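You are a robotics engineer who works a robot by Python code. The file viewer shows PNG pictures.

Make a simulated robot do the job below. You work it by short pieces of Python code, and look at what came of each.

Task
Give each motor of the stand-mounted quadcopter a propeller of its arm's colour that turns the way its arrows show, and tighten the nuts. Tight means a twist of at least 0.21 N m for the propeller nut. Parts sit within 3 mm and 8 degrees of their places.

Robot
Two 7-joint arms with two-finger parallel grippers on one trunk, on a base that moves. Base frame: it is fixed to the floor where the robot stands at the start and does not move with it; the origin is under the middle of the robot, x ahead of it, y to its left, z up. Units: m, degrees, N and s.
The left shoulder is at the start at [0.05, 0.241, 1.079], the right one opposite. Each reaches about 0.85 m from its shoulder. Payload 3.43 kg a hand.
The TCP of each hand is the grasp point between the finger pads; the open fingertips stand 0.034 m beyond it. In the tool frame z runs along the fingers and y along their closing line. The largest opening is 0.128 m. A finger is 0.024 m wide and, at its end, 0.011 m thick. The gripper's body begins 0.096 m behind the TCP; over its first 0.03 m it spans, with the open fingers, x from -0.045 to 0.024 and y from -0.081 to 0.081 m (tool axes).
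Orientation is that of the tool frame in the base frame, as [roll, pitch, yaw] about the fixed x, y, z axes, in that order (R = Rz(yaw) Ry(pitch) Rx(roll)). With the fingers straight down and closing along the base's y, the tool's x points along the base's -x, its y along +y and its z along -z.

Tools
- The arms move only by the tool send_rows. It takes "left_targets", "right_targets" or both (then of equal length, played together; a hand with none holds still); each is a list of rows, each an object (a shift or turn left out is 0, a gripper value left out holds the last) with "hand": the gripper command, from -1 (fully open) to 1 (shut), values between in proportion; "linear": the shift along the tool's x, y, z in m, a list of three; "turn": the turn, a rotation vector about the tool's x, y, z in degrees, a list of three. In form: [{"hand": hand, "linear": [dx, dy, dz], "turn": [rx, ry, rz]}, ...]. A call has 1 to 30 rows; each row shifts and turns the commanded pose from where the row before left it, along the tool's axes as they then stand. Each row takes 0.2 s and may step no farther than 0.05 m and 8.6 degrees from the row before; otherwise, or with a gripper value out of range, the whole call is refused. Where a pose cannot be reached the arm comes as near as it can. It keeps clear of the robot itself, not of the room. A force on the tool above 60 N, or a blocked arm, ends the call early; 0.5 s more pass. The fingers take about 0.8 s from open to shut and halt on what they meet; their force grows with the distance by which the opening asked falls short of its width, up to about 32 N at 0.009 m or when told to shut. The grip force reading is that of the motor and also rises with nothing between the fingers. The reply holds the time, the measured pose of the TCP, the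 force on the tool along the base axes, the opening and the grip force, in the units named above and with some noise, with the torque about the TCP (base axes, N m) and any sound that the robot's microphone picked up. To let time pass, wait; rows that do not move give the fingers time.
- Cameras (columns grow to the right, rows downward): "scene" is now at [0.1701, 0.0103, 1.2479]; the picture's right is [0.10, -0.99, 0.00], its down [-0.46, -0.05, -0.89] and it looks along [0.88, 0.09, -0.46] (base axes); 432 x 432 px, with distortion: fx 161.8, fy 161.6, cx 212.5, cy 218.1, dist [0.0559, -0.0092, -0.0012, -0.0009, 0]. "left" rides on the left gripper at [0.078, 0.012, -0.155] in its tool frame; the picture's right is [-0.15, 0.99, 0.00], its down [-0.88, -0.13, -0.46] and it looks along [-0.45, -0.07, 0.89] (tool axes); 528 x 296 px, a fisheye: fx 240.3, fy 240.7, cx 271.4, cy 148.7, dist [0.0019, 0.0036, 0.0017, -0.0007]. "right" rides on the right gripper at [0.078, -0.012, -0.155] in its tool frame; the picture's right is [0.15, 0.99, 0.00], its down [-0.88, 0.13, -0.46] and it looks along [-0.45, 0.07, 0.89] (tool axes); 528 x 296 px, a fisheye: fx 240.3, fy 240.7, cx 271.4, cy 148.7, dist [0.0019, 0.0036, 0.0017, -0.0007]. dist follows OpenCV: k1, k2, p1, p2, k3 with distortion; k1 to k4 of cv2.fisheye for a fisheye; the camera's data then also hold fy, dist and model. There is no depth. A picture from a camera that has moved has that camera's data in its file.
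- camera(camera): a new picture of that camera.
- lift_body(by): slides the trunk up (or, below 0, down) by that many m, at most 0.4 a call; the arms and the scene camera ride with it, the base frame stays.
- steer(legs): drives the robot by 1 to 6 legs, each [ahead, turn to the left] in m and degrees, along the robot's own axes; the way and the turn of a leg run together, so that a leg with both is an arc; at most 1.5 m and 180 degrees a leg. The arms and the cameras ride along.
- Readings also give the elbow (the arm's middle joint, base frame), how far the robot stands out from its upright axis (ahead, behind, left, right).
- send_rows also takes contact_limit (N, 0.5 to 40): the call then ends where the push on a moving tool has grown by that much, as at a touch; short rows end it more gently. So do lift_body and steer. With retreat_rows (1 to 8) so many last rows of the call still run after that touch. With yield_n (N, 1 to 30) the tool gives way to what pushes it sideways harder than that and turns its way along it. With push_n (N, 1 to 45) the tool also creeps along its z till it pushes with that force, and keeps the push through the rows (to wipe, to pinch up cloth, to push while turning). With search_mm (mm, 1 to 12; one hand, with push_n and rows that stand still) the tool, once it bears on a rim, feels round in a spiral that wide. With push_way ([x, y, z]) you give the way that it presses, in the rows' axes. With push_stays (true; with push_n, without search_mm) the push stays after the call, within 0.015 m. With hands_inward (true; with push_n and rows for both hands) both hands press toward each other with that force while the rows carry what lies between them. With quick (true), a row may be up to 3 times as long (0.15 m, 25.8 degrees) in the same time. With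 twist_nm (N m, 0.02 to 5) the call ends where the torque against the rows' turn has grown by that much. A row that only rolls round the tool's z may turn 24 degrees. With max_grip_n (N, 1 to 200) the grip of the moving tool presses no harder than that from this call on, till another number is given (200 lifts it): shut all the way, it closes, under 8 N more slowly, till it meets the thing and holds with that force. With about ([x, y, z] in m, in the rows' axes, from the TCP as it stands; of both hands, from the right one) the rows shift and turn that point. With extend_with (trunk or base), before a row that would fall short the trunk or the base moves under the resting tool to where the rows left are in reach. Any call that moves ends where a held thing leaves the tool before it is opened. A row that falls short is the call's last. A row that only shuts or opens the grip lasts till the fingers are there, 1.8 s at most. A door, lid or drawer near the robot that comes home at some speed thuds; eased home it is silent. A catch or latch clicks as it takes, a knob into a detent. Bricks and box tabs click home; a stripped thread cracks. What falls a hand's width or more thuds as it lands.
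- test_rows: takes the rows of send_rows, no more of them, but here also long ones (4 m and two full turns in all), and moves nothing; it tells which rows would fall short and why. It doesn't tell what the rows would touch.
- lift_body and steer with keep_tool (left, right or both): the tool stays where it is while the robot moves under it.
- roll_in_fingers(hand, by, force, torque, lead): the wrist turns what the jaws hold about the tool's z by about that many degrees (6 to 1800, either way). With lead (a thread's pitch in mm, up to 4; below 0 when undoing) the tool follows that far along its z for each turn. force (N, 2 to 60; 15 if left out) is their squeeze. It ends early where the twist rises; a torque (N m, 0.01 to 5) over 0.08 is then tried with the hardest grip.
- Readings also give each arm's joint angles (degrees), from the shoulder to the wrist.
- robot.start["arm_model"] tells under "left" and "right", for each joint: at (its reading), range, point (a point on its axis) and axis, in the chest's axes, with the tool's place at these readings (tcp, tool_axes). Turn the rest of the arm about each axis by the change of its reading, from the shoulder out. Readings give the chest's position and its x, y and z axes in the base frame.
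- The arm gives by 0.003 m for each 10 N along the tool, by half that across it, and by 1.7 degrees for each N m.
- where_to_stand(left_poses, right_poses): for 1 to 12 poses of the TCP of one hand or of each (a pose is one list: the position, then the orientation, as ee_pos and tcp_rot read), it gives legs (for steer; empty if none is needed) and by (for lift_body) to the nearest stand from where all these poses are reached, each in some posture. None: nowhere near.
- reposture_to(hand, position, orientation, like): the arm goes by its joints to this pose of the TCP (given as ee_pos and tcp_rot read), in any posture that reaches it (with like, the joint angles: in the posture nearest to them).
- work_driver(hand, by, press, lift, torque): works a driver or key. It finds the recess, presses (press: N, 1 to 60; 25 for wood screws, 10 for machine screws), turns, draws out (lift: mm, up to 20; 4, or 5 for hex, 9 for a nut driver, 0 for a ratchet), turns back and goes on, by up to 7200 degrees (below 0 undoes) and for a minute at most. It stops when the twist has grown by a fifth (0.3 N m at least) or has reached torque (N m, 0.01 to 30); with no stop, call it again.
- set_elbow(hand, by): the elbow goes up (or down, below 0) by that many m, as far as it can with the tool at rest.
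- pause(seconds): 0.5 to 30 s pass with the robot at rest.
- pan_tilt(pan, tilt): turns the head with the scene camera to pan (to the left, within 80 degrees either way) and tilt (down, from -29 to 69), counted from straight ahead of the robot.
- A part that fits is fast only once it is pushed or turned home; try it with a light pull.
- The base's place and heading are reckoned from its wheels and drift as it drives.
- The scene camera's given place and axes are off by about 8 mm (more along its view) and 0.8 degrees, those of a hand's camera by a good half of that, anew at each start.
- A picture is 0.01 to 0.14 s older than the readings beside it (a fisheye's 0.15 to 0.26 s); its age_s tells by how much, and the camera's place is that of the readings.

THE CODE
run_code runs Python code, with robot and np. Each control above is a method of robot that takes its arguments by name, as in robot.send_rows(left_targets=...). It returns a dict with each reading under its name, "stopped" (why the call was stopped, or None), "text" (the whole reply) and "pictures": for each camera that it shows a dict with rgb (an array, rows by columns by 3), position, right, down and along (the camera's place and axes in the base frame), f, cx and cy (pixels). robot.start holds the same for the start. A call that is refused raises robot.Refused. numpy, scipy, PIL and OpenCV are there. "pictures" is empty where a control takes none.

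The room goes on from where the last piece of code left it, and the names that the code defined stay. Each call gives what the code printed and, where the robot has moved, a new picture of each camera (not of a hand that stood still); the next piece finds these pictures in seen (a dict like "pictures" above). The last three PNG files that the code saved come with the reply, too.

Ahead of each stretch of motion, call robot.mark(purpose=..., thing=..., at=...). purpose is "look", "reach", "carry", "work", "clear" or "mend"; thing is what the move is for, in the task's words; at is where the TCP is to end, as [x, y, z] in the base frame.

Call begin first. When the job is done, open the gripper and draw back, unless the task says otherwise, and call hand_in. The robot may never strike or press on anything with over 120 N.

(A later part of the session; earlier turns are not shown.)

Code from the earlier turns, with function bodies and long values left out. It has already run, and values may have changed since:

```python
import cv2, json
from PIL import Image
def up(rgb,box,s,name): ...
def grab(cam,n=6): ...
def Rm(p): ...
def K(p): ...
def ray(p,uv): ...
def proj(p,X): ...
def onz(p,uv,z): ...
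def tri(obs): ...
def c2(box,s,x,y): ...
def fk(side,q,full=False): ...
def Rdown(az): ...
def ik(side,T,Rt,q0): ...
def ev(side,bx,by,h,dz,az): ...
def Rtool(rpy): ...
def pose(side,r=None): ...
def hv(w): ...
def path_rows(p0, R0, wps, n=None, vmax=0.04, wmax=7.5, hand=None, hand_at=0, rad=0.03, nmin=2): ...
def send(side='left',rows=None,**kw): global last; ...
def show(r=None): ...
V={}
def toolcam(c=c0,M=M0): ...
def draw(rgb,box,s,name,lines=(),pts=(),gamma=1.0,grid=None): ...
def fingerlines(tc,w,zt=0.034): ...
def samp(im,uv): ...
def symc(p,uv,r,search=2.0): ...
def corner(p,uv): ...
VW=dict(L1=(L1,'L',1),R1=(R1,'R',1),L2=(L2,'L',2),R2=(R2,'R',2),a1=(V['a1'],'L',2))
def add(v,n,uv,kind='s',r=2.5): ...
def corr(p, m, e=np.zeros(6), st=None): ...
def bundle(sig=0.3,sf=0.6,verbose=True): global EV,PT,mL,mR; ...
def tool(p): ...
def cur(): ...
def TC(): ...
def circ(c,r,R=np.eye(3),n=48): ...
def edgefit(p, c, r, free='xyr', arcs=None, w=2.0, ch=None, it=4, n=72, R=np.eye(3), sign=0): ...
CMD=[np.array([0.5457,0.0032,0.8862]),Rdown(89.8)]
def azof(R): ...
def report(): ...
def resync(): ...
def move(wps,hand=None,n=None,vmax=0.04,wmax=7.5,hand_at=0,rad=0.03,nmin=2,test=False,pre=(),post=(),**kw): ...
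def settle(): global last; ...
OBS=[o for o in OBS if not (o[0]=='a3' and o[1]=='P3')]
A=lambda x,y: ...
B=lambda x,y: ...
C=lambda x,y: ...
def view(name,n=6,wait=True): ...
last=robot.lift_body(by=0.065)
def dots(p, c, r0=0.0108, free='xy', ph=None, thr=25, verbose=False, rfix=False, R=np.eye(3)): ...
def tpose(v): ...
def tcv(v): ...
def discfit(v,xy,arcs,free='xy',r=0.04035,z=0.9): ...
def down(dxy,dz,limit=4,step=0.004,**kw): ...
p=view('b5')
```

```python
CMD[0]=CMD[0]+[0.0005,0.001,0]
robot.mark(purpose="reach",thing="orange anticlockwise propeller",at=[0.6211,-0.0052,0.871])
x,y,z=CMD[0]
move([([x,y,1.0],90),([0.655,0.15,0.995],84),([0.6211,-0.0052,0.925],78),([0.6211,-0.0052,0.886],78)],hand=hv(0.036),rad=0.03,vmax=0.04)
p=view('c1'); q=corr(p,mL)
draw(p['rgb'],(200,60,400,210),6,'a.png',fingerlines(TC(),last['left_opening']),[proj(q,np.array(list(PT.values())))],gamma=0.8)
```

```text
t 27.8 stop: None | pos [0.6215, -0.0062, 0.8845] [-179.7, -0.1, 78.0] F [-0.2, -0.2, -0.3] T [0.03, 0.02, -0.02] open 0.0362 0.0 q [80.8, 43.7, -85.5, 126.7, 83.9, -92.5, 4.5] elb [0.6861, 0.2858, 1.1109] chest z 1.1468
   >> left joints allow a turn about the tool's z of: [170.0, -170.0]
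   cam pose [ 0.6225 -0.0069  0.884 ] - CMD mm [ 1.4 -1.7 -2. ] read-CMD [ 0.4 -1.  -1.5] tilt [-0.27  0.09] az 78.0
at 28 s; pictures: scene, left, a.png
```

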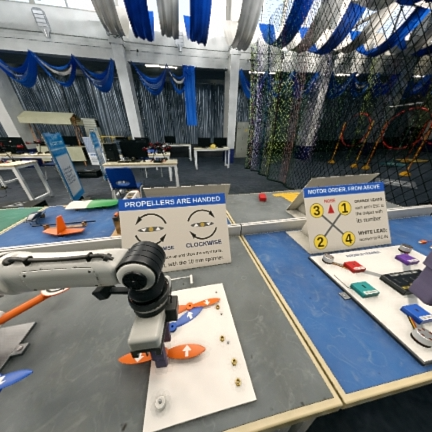

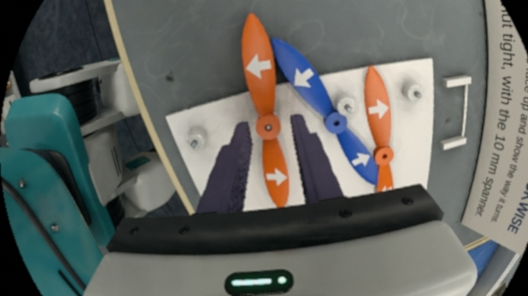

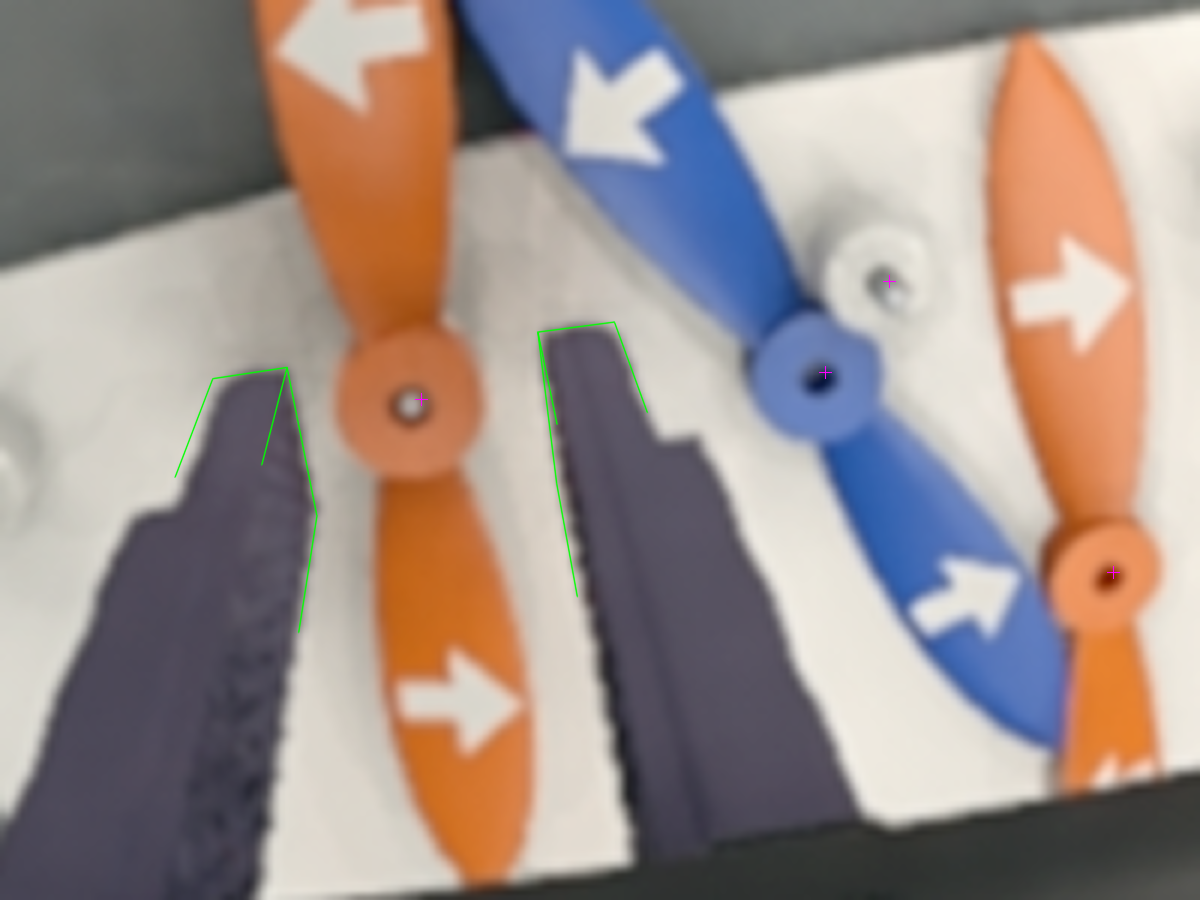

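```python
VW['c1']=(V['c1'],'L',2); b=(200,60)
for n,a in dict(P2=(410,405),P3=(818,378),P4=(1108,577),peg3=(884,286)).items(): add('c1',n,c2(b,6,*a),'s',3)
for n in ['peg','mc4','mc2']:
    add('c1',n,proj(corr(V['c1'],mL),PT[n])+[-1,1],'c' if n.startswith('mc') else 's',3)
bundle(verbose=False)
P,R=tpose('c1'); print(P,PT['P2'],PT['P3'],PT['P4'],PT['mc2'],PT['mc4']); m=R.T@(PT['P2']-P); print('hub in tool',m)
```

```text
mL [ 0.7432  0.1674 -5.293 ] [0.0576 0.0509 0.0276] sd [0.6046 0.5874 0.8138] [0.1468 0.1455 0.1299]
mR [ 0.1776 -1.6242 -1.0397] [0.3492 0.2496 0.1816] st [-0.0019 -0.001   0.0111]
L1 rms 0.5 max 2.41 [-0.2  0.2  0.1] [ 0.09  0.08 -0.08]
R1 rms 0.45 max 1.69 [ 0.1 -0.2 -0. ] [-0.05  0.    0.08]
L2 rms 0.15 max 0.46 [-0.3 -0.3 -0.2] [-0.09  0.06 -0.05]
R2 rms 0.47 max 1.79 [-0.1  0.3  0. ] [ 0.1   0.   -0.09]
a1 rms 0.15 max 0.29 [ 0.1 -0.2  0.1] [-0.07 -0.01  0.22]
a2 rms 0.19 max 0.42 [0.3 0.4 1. ] [-0.03 -0.1   0.04]
a3 rms 0.11 max 0.22 [-0.2 -0.1 -0.3] [-0.    0.06 -0.05]
b1 rms 0.03 max 0.05 [-0.2 -0.  -0.1] [ 0.    0.05 -0.01]
c1 rms 0.22 max 0.51 [ 0.6 -0.1 -0.4] [ 0.05 -0.1  -0.04]
fing rms 0.45 max 1.02 [[-0.0, -0.6], [-1.0, -0.2], [0.5, -0.2], [0.1, 0.3], [0.0, 0.9], [0.1, 0.1], [0.1, 0.4]] 
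[ 0.6222 -0.0059  0.8848] [ 0.6206 -0.0048  0.843 ] [ 0.6829 -0.0294  0.8265] [ 0.7272 -0.0854  0.828 ] [0.5203 0.0382 0.8206] [0.8086 0.0042 0.8182]
hub in tool [ 0.0008 -0.0016  0.0417]
at 28 s; pictures: none, as the robot has not moved
```

```python
d=R@(m-[0,0,0.0285])
move([(CMD[0]+d,78)],vmax=0.012,post=[dict(hand=1.0)])
assert 0.018<last['left_opening']<0.023
robot.mark(purpose="carry",thing="orange anticlockwise propeller",at=[0.8736,0.2734,0.962])
x,y,z=CMD[0]
move([([x,y,0.93],78),([0.70,0.09,0.995],84),([0.846,0.256,0.995],90)],rad=0.035,vmax=0.035)
p=view('d1'); q=corr(p,mL)
draw(p['rgb'],(220,40,380,180),7,'a.png',[proj(q,circ([*PT['FR'][:2],0.9],0.04))],[proj(q,[PT['FR'],[*PT['FR'][:2],0.941]])],gamma=0.8)
```

```text
t 30.1 stop: None | pos [0.6191, -0.0038, 0.8721] [-179.7, -0.1, 78.0] F [-1.5, -0.2, 0.5] T [-0.03, 0.04, 0.0] open 0.0202 32.1 q [79.3, 44.1, -86.5, 126.8, 81.8, -91.4, 4.3] elb [0.6885, 0.2886, 1.1061] chest z 1.1468
   >> left joints allow a turn about the tool's z of: [170.0, -170.0]
   cam pose [ 0.6216 -0.0042  0.8709] - CMD mm [ 1.9 -0.1 -1.8] read-CMD [-0.5  0.3 -0.7] tilt [-0.27  0.15] az 78.0
t 33.3 stop: None | pos [0.8459, 0.2595, 0.9938] [-179.9, 0.2, 90.0] F [0.1, 0.9, 0.0] T [-0.01, 0.0, -0.05] open 0.0202 31.7 q [86.3, 73.9, -71.1, 88.9, 88.8, -105.3, -51.3] elb [0.6063, 0.4242, 1.1502] chest z 1.1518
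   >> left joints allow a turn about the tool's z of: [120.0, -220.0]
   cam pose [0.846  0.259  0.9938] - CMD mm [-0.   3.  -1.2] read-CMD [-0.1  3.5 -1.2] tilt [-0.11 -0.14] az 90.2
at 34 s; pictures: scene, left, a.png
```

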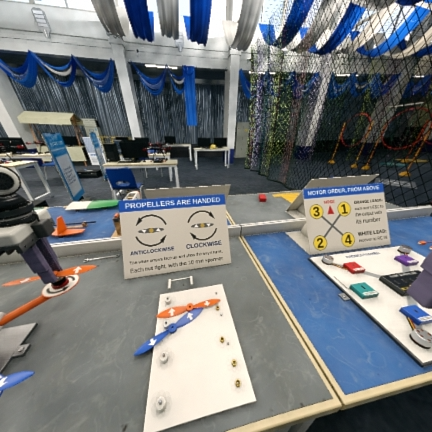

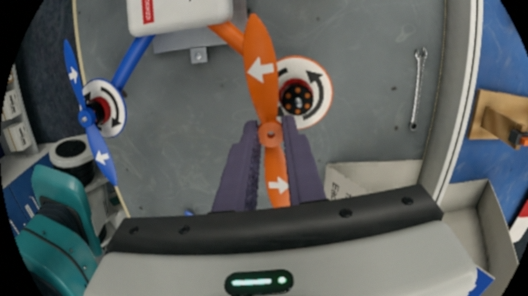

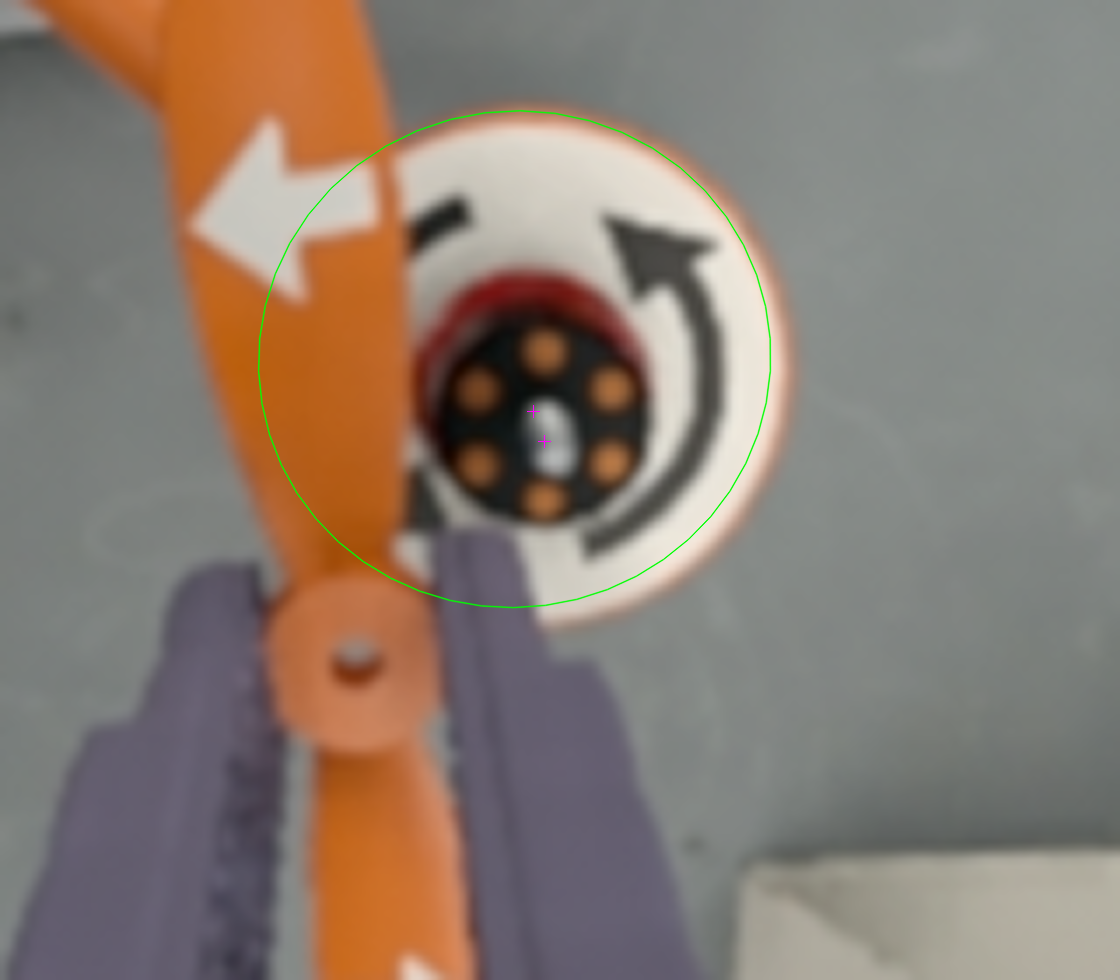

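```python
OBS=[o for o in OBS if o[1]!='FR']
def intool(v,Xw):
    P,R=tpose(v); return R.T@(np.array(Xw)-P)
q=corr(V['d1'],mL)
c,r,ph=dots(q,PT['FR']+[.0015,-.002,0],r0=0.0109,free='xyr',verbose=True)
cz,r,ph=dots(q,c,r0=0.0109,free='xyz',verbose=True)
print('disc',discfit('d1',c,[(-70,115)],'xyr'))
cb,r,ph=dots(corr(V['b1'],mL,EV['b1']),PT['NR'],r0=0.0109,free='xyr',verbose=True)
print('tip',[onz(q,c2((220,40),7,555,459),z) for z in (0.938,0.94,0.942)])
print('motor in tool',intool('d1',c),tpose('d1')[0])
tc=tcv('d1')
h=edgefit(tc,[0,0,0.0285],0.0115,'xyr',arcs=[(-60,60),(120,240)],w=2.5); print(h)
draw(V['d1']['rgb'],(250,112,295,157),20,'a.png',[proj(tc,circ(h[0],r)) for r in (h[1],0.0032)],gamma=0.7)
draw(V['d1']['rgb'],(275,80,320,125),20,'b.png',gamma=0.7)
draw(V['d1']['rgb'],(60,90,120,145),16,'c.png',gamma=0.6)
```

```text
dots [1 1 1 1 1 1] c [0.8747 0.2709 0.9258] r 0.01096 ph 23.3 rms 0.05
dots [1 1 1 1 1 1] c [0.8746 0.2712 0.927 ] r 0.0109 ph 23.3 rms 0.05
disc (array([0.8745, 0.2709, 0.9   ]), np.float64(0.04061300171021653), 0.1308380101678902)
dots [1 1 1 1 1 1] c [0.6254 0.3016 0.926 ] r 0.01087 ph 23.6 rms 0.07
tip [array([0.8746, 0.2699, 0.938 ]), array([0.8744, 0.2705, 0.94  ]), array([0.8743, 0.2712, 0.942 ])]
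motor in tool [0.0136 0.029  0.0685] [0.8458 0.2574 0.9944]
(array([-0.0015, -0.    ,  0.0285]), np.float64(0.011774037981369553), 0.6566566889477274)
at 34 s; pictures: a.png, b.png, c.png
```

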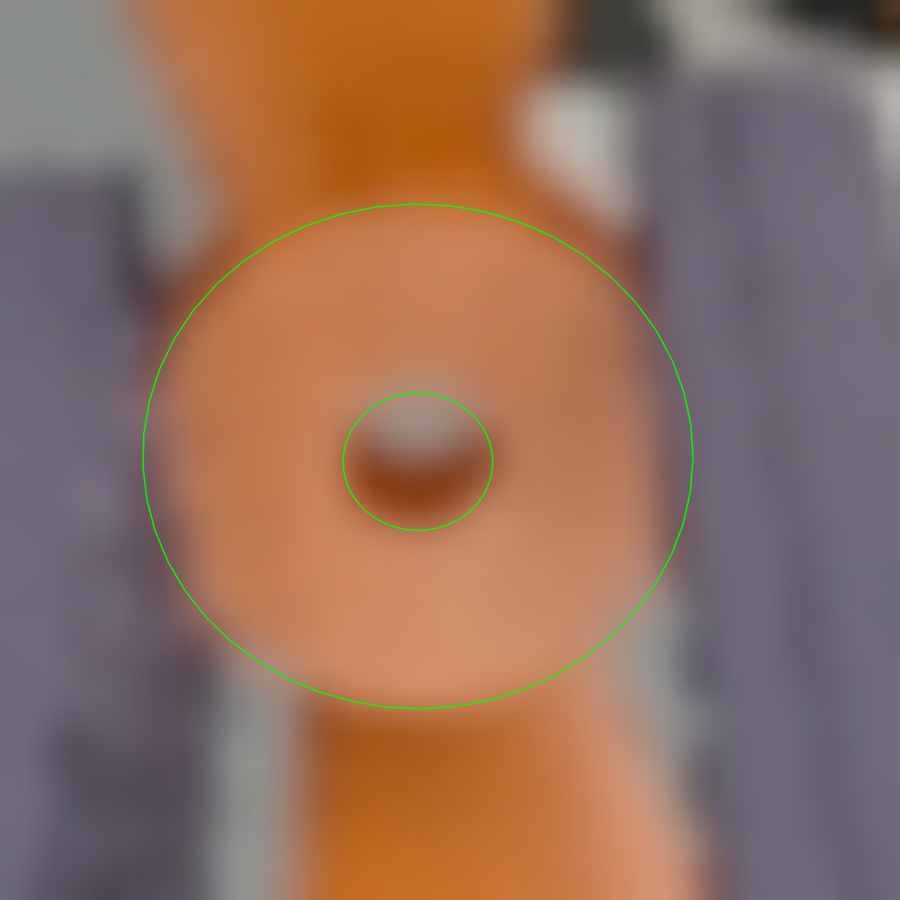

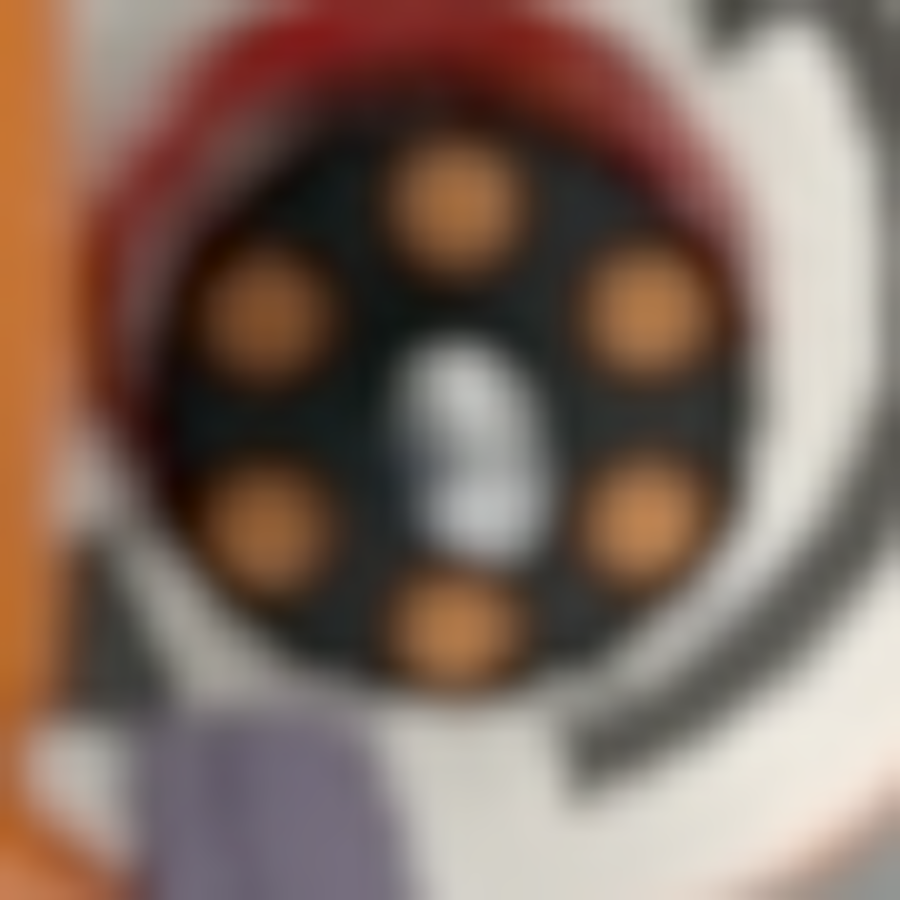

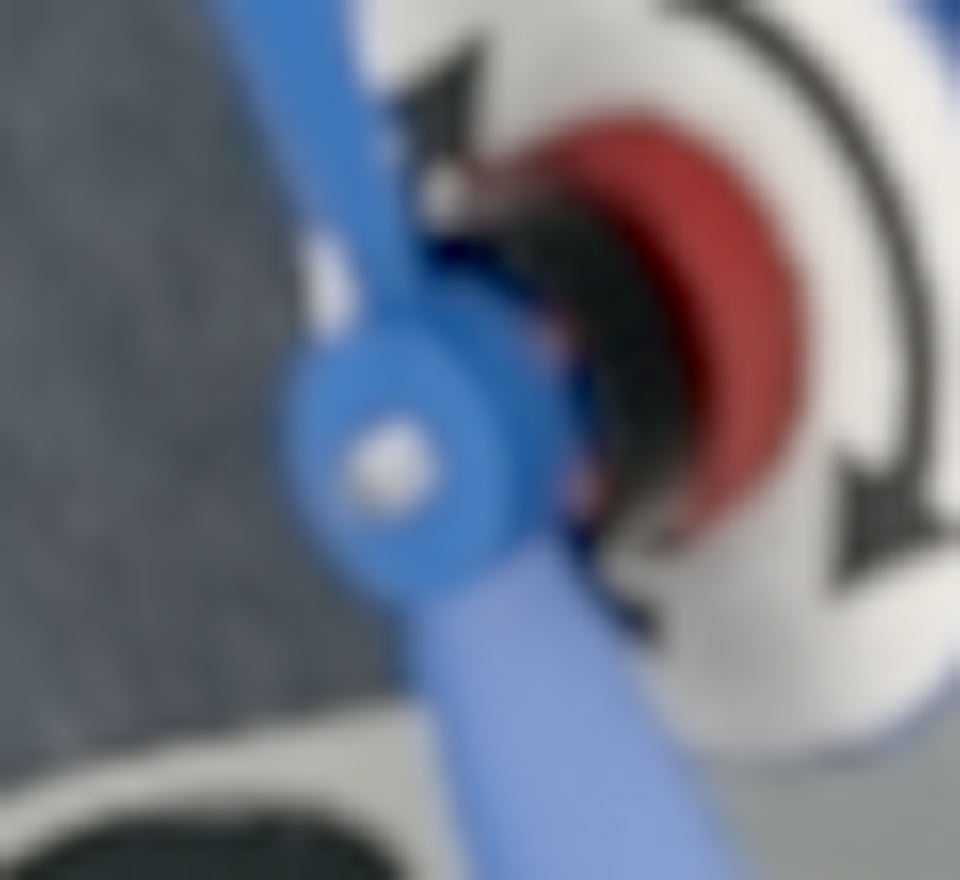

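```python
for v in ('b3','b4'):
    cc,r,e=discfit(v,PT['NR'],[(-15,72),(140,208)],'xy'); P,R=tpose(v); hb=P+R@onz(tcv(v),(270.45,136.2),0.026); print(v,'hub top',hb,'disc-hub',cc[:2]-hb[:2])
    print('  tip',onz(corr(V[v],mL),symc(V[v],(270,136.3),2,1),0.94))
hubpx=(270.3,133.9); hz=0.028
hub=onz(tcv('d1'),hubpx,hz); print('hub',hub)
P,R=tpose('d1'); FRc=np.array([0.8746,0.2710,0.9263]); d=FRc-(P+R@hub); tgt=CMD[0]+[d[0],d[1],0]; tgt[2]=CMD[0][2]+(0.9785-P[2]); print(tgt)
move([(tgt+[0,0,0.008],90),(tgt,90)],vmax=0.02,rad=0.008)
p=view('d2'); q=corr(p,mL)
for fr in ('xyr','xy'):
    cc,r,e=discfit('d2',FRc,[(-28,72),(140,208)],fr); print(cc,r,e)
P,R=tpose('d2'); hb=P+R@(hub+[0,0,.006]); print('hub world',hb,'offset',cc[:2]-hb[:2])
draw(p['rgb'],(215,65,325,175),9,'a.png',[proj(q,circ(cc,0.0403))],gamma=0.8)
```

```text
b3 hub top [0.6261 0.3008 0.9391] disc-hub [-0.0003  0.0007]
  tip [0.6259 0.3013 0.94  ]
b4 hub top [0.626  0.3006 0.939 ] disc-hub [-0.0003  0.0007]
  tip [0.6258 0.3011 0.94  ]
hub [-0.0006  0.      0.028 ]
[0.8748 0.2702 0.9791]
t 35.2 stop: None | pos [0.8751, 0.2708, 0.9766] [-179.9, 0.2, 90.0] F [0.3, 0.8, 0.1] T [0.03, -0.01, -0.01] open 0.0202 31.9 q [84.9, 70.9, -71.7, 80.5, 86.1, -103.0, -57.1] elb [0.6186, 0.4158, 1.1433] chest z 1.1518
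   >> left joints allow a turn about the tool's z of: [110.0, -230.0]
   cam pose [0.8755 0.2697 0.9773] - CMD mm [ 0.7 -0.6 -1.8] read-CMD [ 0.3  0.6 -2.5] tilt [-0.05 -0.12] az 90.1
[0.8741 0.2715 0.9   ] 0.040723801125552225 0.07008335045191376
[0.8742 0.272  0.9   ] 0.04035 0.3072135691269708
hub world [0.875  0.2696 0.944 ] offset [-0.0008  0.0024]
at 36 s; pictures: scene, left, a.png
```

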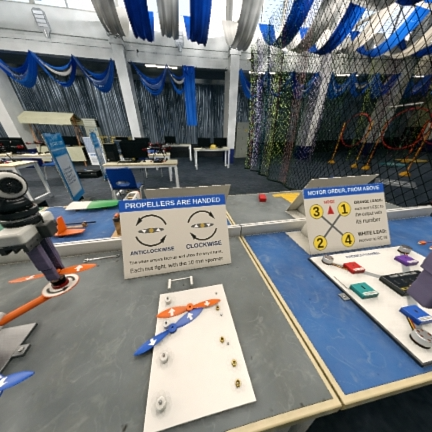

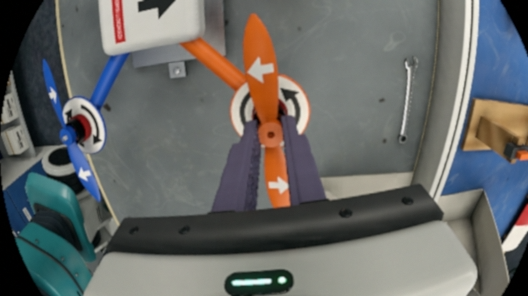

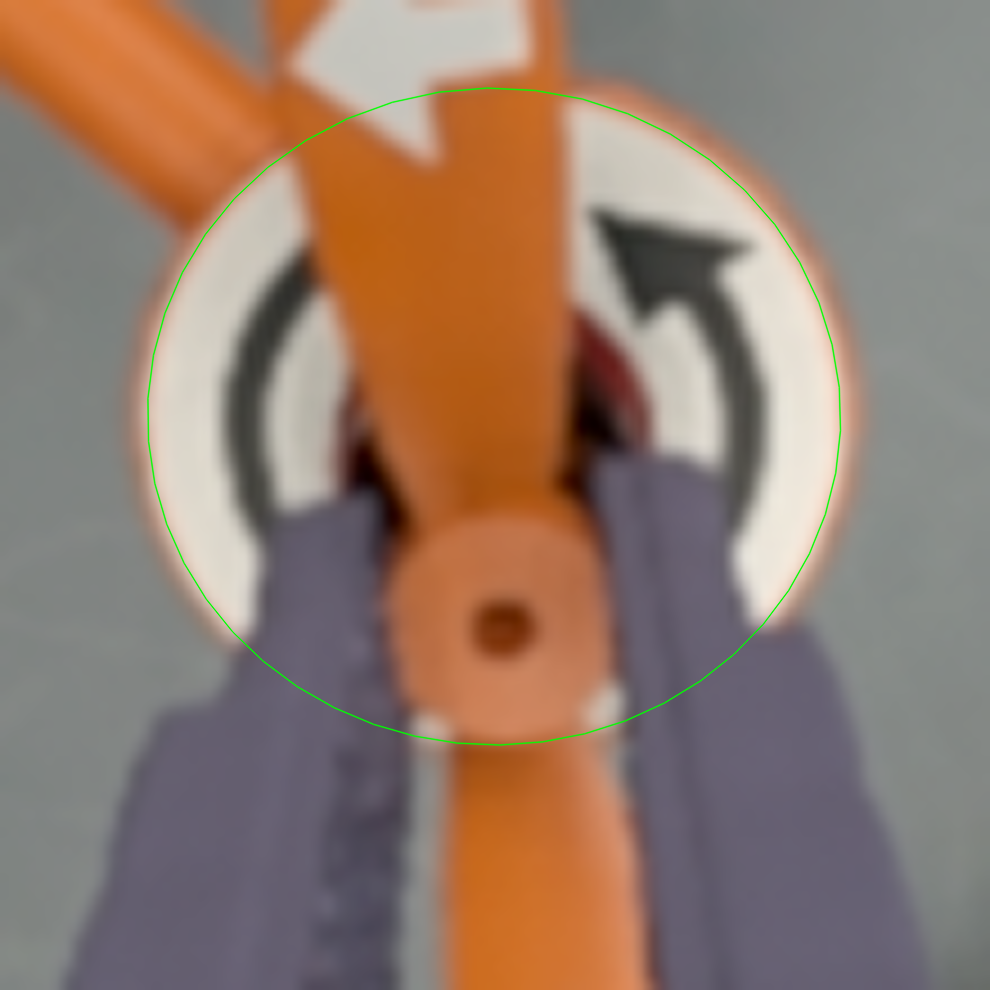

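```python
down([-0.0009,0.0014],0.021,limit=6)
p=view('d3'); show()
draw(p['rgb'],(215,65,325,175),9,'a.png',gamma=0.8)
cc,r,e=discfit('d3',FRc,[(-15,72),(140,208)],'xyr'); P,R=tpose('d3'); hb=P+R@hub; print(cc,r,'hub top',hb,'disc-hub',cc[:2]-hb[:2])
```

```text
t 37.6 stop: stopped in row 7 (left hand): the force on the tool changed by as much as was asked; the commanded pose now lies on the row's line, as far along as the tool got | pos [0.8734, 0.2728, 0.9663] [180.0, 0.2, 90.0] F [0.0, 0.0, 1.1] T [0.02, -0.03, 0.02] open 0.0202 31.8 q [83.1, 71.6, -71.8, 81.1, 86.1, -101.3, -57.1] elb [0.6165, 0.4153, 1.1432] chest z 1.1517
   >> left joints allow a turn about the tool's z of: [110.0, -230.0]
   >> stopped in row 7 (left hand): the force on the tool changed by as much as was asked; the commanded pose now lies on the row's line, as far along as the tool got
   cam pose [0.8749 0.2724 0.9651] - CMD mm [1.  0.8 7.1] read-CMD [-0.5  1.2  8.2] tilt [ 0.  -0.1] az 89.9
t 38.1 stop: None | pos [0.8734, 0.2728, 0.9663] [-179.9, 0.2, 90.0] F [0.4, -0.4, -0.1] T [0.01, 0.03, -0.04] open 0.0202 32.2 q [83.2, 71.6, -71.8, 81.1, 86.1, -101.3, -57.1] elb [0.6165, 0.4153, 1.1432] chest z 1.1518
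[0.8742 0.2715 0.9   ] 0.04067528031887702 hub top [0.8741 0.2715 0.9377] disc-hub [0.0001 0.    ]
at 38 s; pictures: scene, left, a.png
```

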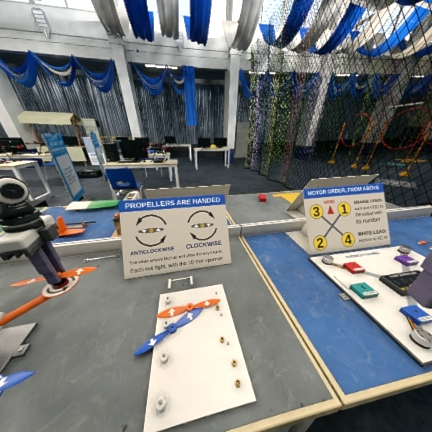

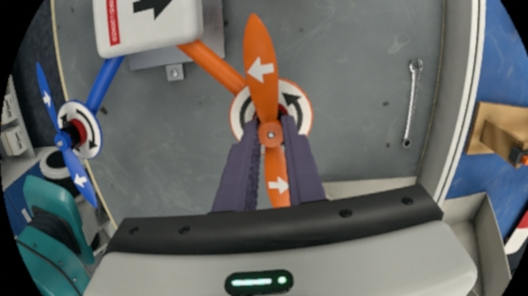

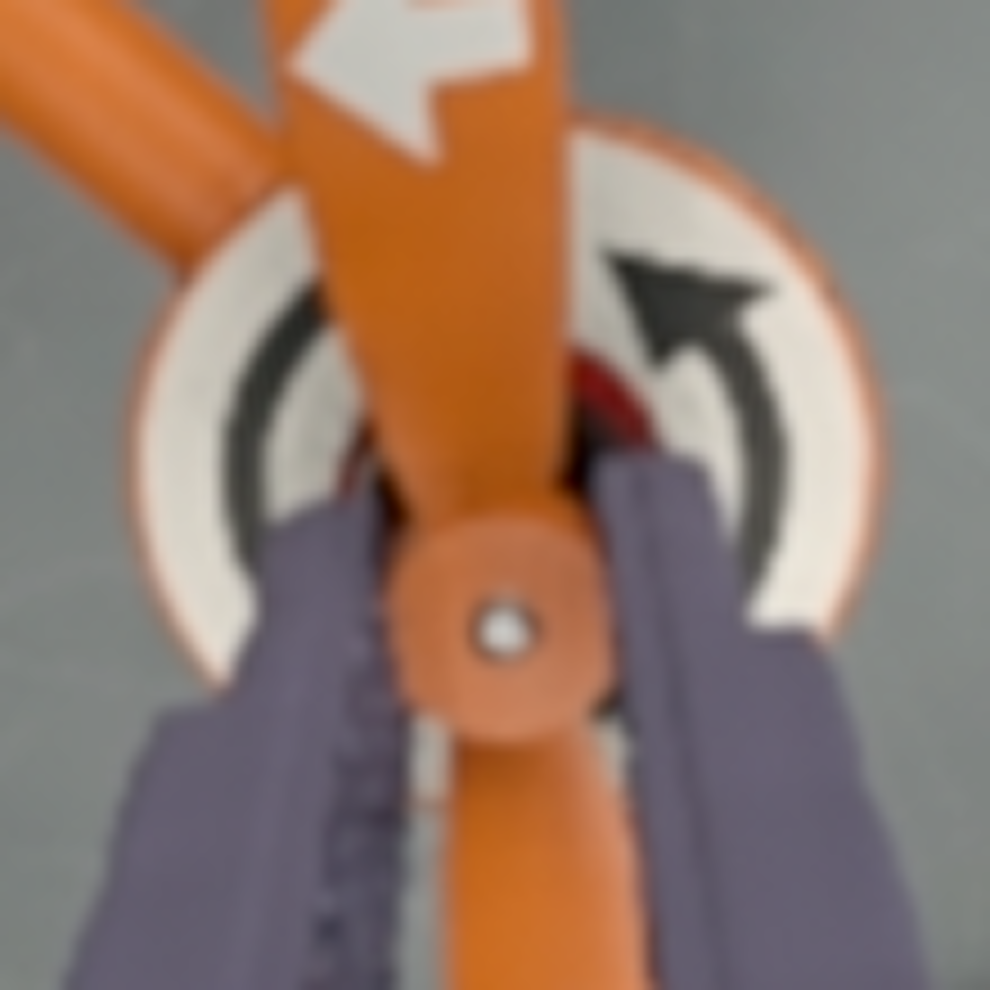

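```python
robot.mark(purpose="clear",thing="orange anticlockwise propeller",at=[*CMD[0]])
send('left',[dict(hand=hv(0.034))])
p=view('d4')
draw(p['rgb'],(215,65,325,175),9,'a.png',gamma=0.8)
# plan views of the two loose propellers
def topview(v,c,half,z,s=4000,gamma=0.8,az=90):
    q=corr(V[v],mL,EV.get(v,np.zeros(6))) if isinstance(v,str) else v
    n=int(2*half*s); g=(np.arange(n)+.5)/s-half
    X=c[0]+g[None,:]+0*g[:,None]; Y=c[1]-g[:,None]+0*g[None,:]
    uv=proj(q,np.c_[X.ravel(),Y.ravel(),np.full(n*n,z)]).reshape(n,n,2).astype(np.float32)
    im=cv2.remap(q['rgb'],uv[...,0],uv[...,1],cv2.INTER_CUBIC); im=((im/255.)**gamma*255).astype(np.uint8)
    return im,(lambda xy:np.c_[(np.array(xy).reshape(-1,2)[:,0]-c[0]+half)*s-.5,(c[1]+half-np.array(xy).reshape(-1,2)[:,1])*s-.5])
im,f=topview('c1',(0.70,-0.045),0.125,0.827,s=4400)
for x in np.arange(0.58,0.83,0.02):
    u=f([x,0.075])[0]; cv2.line(im,(int(u[0]),0),(int(u[0]),15),(255,0,255),1); cv2.putText(im,'%.2f'%x,(int(u[0])-18,30),0,0.45,(255,0,255))
for y in np.arange(-0.16,0.08,0.02):
    u=f([0.58,y])[0]; cv2.line(im,(0,int(u[1])),(15,int(u[1])),(255,0,255),1); cv2.putText(im,'%.2f'%y,(18,int(u[1])+4),0,0.45,(255,0,255))
Image.fromarray(im).save('b.png')
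```

```text
t 39.0 stop: None | pos [0.8734, 0.2727, 0.9663] [-179.9, 0.2, 90.0] F [-1.0, 0.5, 0.9] T [0.02, 0.02, 0.01] open 0.0341 0.0 q [83.2, 71.5, -71.8, 81.1, 86.1, -101.3, -57.1] elb [0.616, 0.4174, 1.1439] chest z 1.1518
   >> left joints allow a turn about the tool's z of: [110.0, -230.0]
at 39 s; pictures: scene, left, a.png, b.png
```

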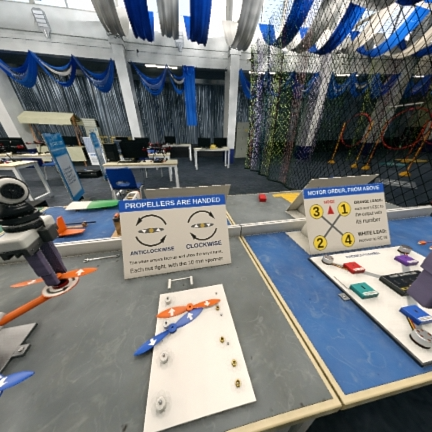

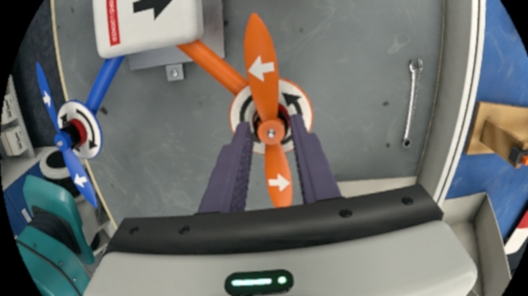

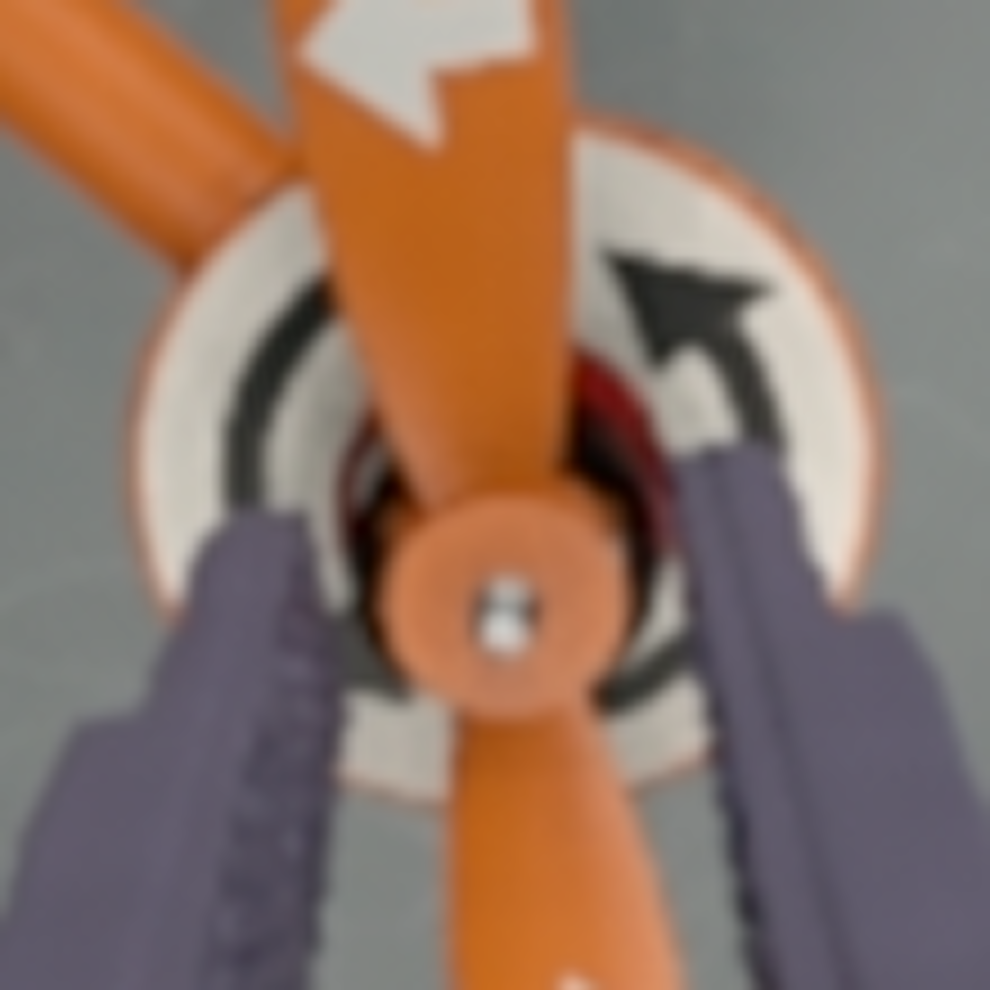

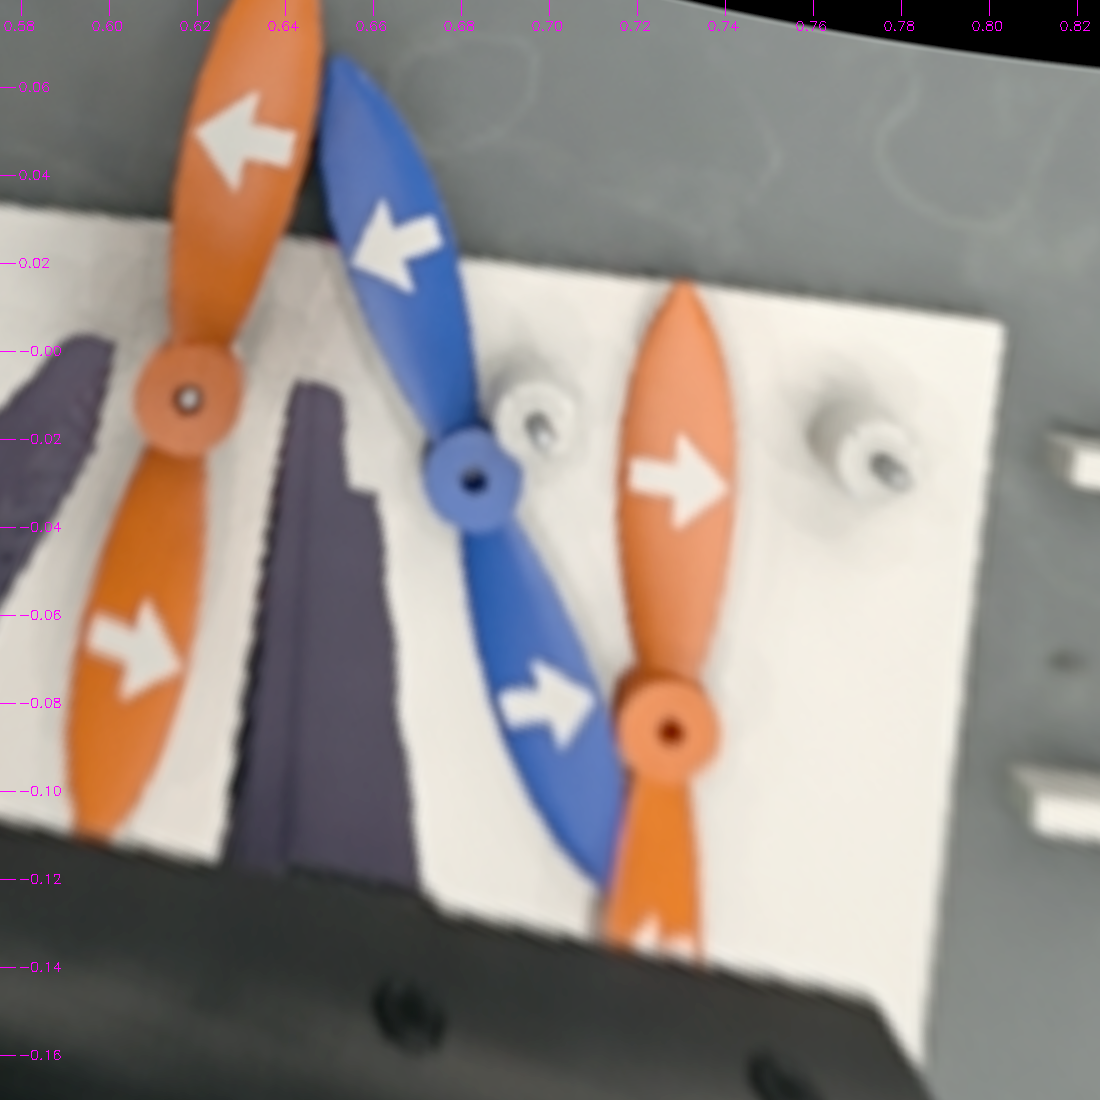

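```python
from scipy import ndimage as ndi
def arrow(p,uv,col):
    im=p['rgb'].astype(float)
    w=im[...,2]/(im[...,0]+1) if col=='o' else im[...,0]/(im[...,2]+1)
    x,y=int(round(uv[0])),int(round(uv[1])); r=18
    y0=max(0,y-r);x0=max(0,x-r)
    sub=cv2.resize(w[y0:y+r,x0:x+r],None,fx=4,fy=4,interpolation=cv2.INTER_LINEAR)
    m=ndi.binary_opening(sub>0.72,iterations=1); lab,n=ndi.label(m); k=lab[(y-y0)*4+2,(x-x0)*4+2]
    yy,xx=np.nonzero(lab==k); return np.array([x0+(xx.mean()+.5)/4-.5,y0+(yy.mean()+.5)/4-.5]),len(xx)/16
for v,col,a,b in [('a1','b',(260,58),(271,148)),('a2','b',(262,65),(277,174)),('a3','b',(261,71),(278,188)),('b4','b',(261,71),(278,188)),('b5','b',(261,69),(278,183)),('c1','o',(259,66),(277,177)),('d3','o',(260,71),(279,186)),('d4','o',(261,69),(280,182))]:
    (u1,n1),(u2,n2)=arrow(V[v],a,col),arrow(V[v],b,col)
    X1,X2=onz(TC(),u1,0.03),onz(TC(),u2,0.03); L=np.linalg.norm(X1-X2); cz=TC()['position'][2]
    print(v,u1.round(1),n1,u2.round(1),n2,'sep at z=.03',round(L,4),'z if sep .11:',round(cz+(0.03-cz)*0.11/L,4),'TCP z',tpose(v)[0][2].round(4))
```

```text
a1 [258.7  57.9] 160.0 [261.2 148.8] 482.375 sep at z=.03 0.0789 z if sep .11: 0.1047 TCP z 0.9507
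a2 [260.9  64.9] 261.5 [268.2 175.3] 434.375 sep at z=.03 0.1016 z if sep .11: 0.0458 TCP z 0.8873
a3 [261.1  70.1] 320.4375 [284.9 186.2] 382.875 sep at z=.03 0.1121 z if sep .11: 0.0265 TCP z 0.8672
b4 [261.   70.1] 320.5625 [285.1 186.3] 411.875 sep at z=.03 0.1122 z if sep .11: 0.0262 TCP z 0.9651
b5 [260.9  68.9] 295.0625 [277.  183.1] 200.5 sep at z=.03 0.1081 z if sep .11: 0.0333 TCP z 0.965
c1 [257.7  65.9] 242.6875 [276.5 176.6] 120.6875 sep at z=.03 0.1032 z if sep .11: 0.0425 TCP z 0.8848
d3 [259.8  69.4] 264.625 [288.1 184.3] 413.75 sep at z=.03 0.1112 z if sep .11: 0.0279 TCP z 0.9657
d4 [260.4  68.1] 251.75 [279.2 182.1] 131.25 sep at z=.03 0.1079 z if sep .11: 0.0337 TCP z 0.9658
at 39 s; pictures: none, as the robot has not moved
```

```python
robot.mark(purpose="reach",thing="blue anticlockwise propeller",at=[0.679,-0.0365,0.855])
x,y,z=CMD[0]
move([([x,y,1.0],90),([0.76,0.12,0.995],90),([0.679,-0.0365,0.925],90),([0.679,-0.0365,0.881],90)],hand=hv(0.045),rad=0.03,vmax=0.04,hand_at=2)
p=view('e1'); q=corr(p,mL)
draw(p['rgb'],(200,40,400,210),6,'a.png',fingerlines(TC(),last['left_opening']),[proj(q,np.array(list(PT.values())))],gamma=0.8)
```

```text
t 42.6 stop: None | pos [0.6805, -0.0353, 0.8816] [-179.9, 0.1, 90.0] F [0.7, -0.3, 0.0] T [0.03, -0.04, 0.0] open 0.0451 0.1 q [76.2, 39.1, -78.9, 112.6, 81.1, -96.1, 6.0] elb [0.6903, 0.2645, 1.0873] chest z 1.1439
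   >> left joints allow a turn about the tool's z of: [170.0, -170.0]
   cam pose [ 0.6807 -0.0366  0.8785] - CMD mm [ 1.7 -0.1 -2.5] read-CMD [1.5 1.2 0.6] tilt [ 0.07 -0.11] az 90.2
at 43 s; pictures: scene, left, a.png
```

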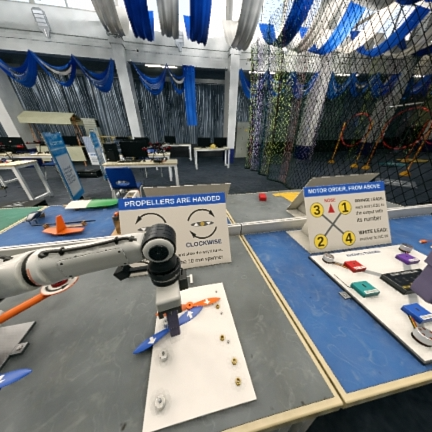

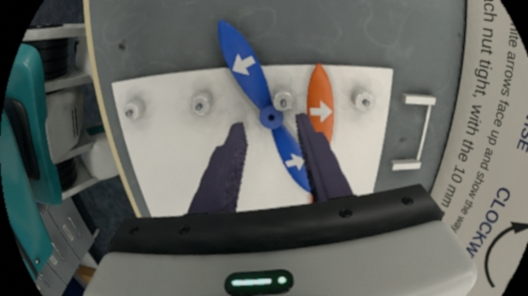

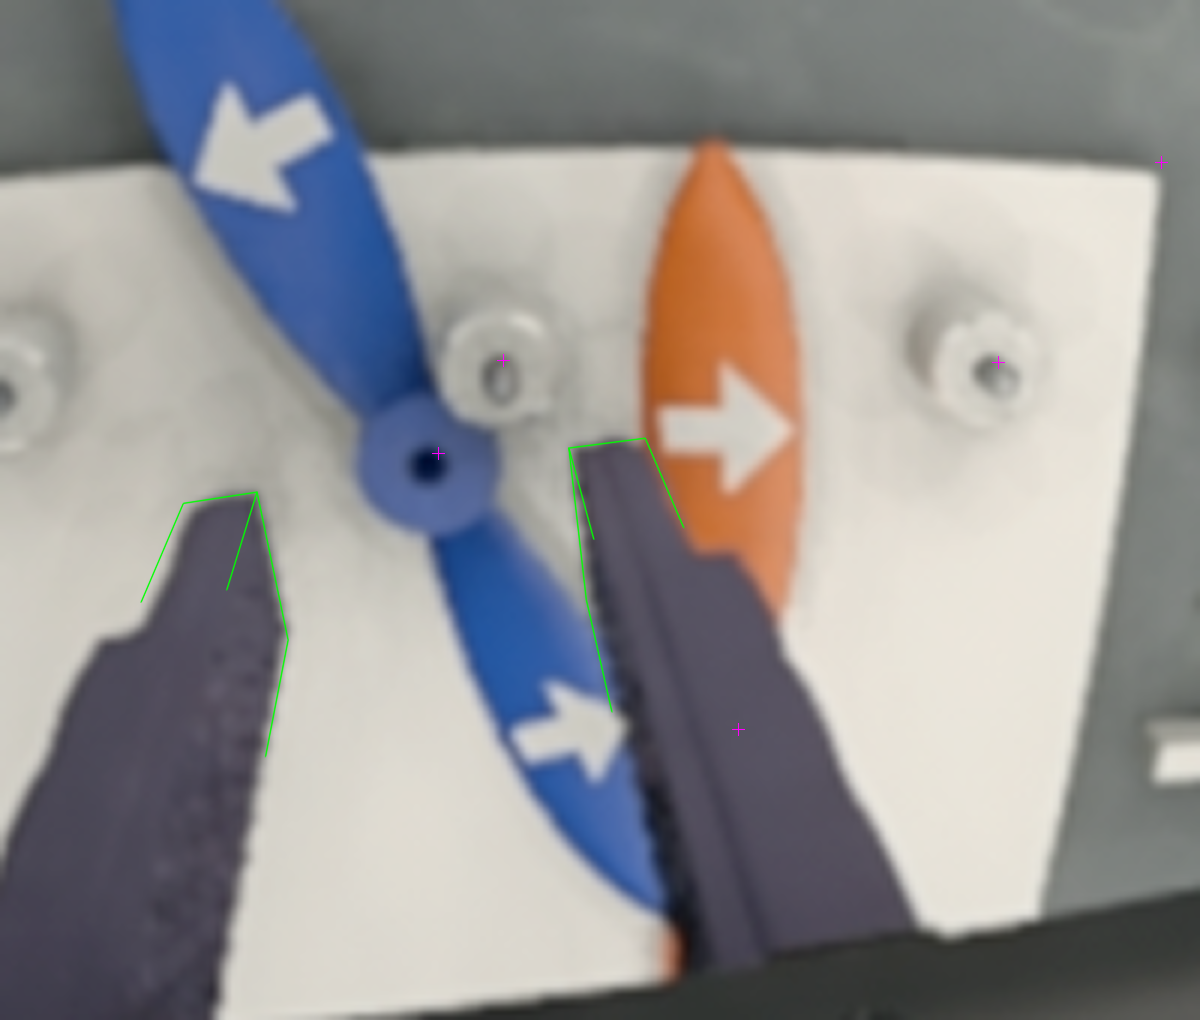

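```python
VW['e1']=(V['e1'],'L',2); b=(200,40)
for n,a in dict(P3=(428,466),peg3=(500,375),peg=(995,374),mc4=(1159,174)).items(): add('e1',n,c2(b,6,*a),'c' if n.startswith('mc') else 's',3)
add('e1','mc2',proj(corr(V['e1'],mL),PT['mc2'])+[-1,1.5],'c')
bundle(verbose=False)
P,R=tpose('e1'); print(P,'P3',PT['P3'],'in tool',intool('e1',PT['P3']),'peg3',PT['peg3'],intool('e1',PT['peg3']))
def foot(im,f,c,az,w,col=(0,255,0)):
    Rr=Rdown(az)
    for sg in(-1,1):
        pts=np.array([[.012,sg*w/2,0],[-.012,sg*w/2,0],[-.012,sg*(w/2+.011),0],[.012,sg*(w/2+.011),0]])@Rr.T+[c[0],c[1],0]
        cv2.polylines(im,[np.round(f(pts[:,:2])*16).astype(np.int32)],True,col,1,cv2.LINE_AA,4)
for z,nm in((0.825,'a.png'),(0.834,'b.png')):
    im,f=topview('e1',(0.688,-0.03),0.055,z,s=9000)
    foot(im,f,(0.6795,-0.0365),90,0.045); foot(im,f,(0.6795,-0.0365),90,0.021,(255,0,255))
    Image.fromarray(im).save(nm)
```

```text
mL [ 1.0184  0.2331 -5.2555] [ 0.0764 -0.0243  0.0855] sd [0.5688 0.5844 0.8157] [0.1458 0.1354 0.1275]
mR [ 0.7628 -2.0522 -1.2041] [0.3622 0.1743 0.2384] st [-0.0018 -0.0011  0.0113]
L1 rms 0.51 max 2.45 [-0.2  0.2  0.1] [ 0.09  0.09 -0.08]
R1 rms 0.46 max 1.7 [ 0.1 -0.2 -0.1] [-0.06  0.    0.08]
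L2 rms 0.17 max 0.45 [-0.3 -0.3 -0.4] [-0.11  0.08 -0.04]
R2 rms 0.46 max 1.75 [-0.1  0.3  0.1] [ 0.1   0.   -0.09]
a1 rms 0.16 max 0.3 [-0.1 -0.3  0.1] [-0.1   0.01  0.23]
a2 rms 0.2 max 0.43 [0.1 0.2 1.1] [-0.05 -0.07  0.04]
a3 rms 0.11 max 0.2 [-0.4 -0.2 -0.2] [-0.03  0.08 -0.04]
b1 rms 0.02 max 0.03 [-0.1 -0.   0. ] [-0.    0.02 -0.01]
c1 rms 0.2 max 0.48 [ 0.3 -0.3 -0.5] [ 0.02 -0.08 -0.04]
e1 rms 0.22 max 0.37 [ 0.7  0.8 -0.1] [ 0.12 -0.06 -0.05]
fing rms 0.46 max 1.06 [[-0.1, -0.5], [-1.1, -0.3], [0.5, -0.2], [0.0, 0.4], [0.1, 1.0], [0.1, -0.0], [0.1, 0.3]] 
[ 0.6804 -0.0354  0.8806] P3 [ 0.6822 -0.0296  0.8271] in tool [0.0058 0.0017 0.0535] peg3 [ 0.6941 -0.0129  0.8378] [0.0225 0.0137 0.0427]
at 43 s; pictures: a.png, b.png
```

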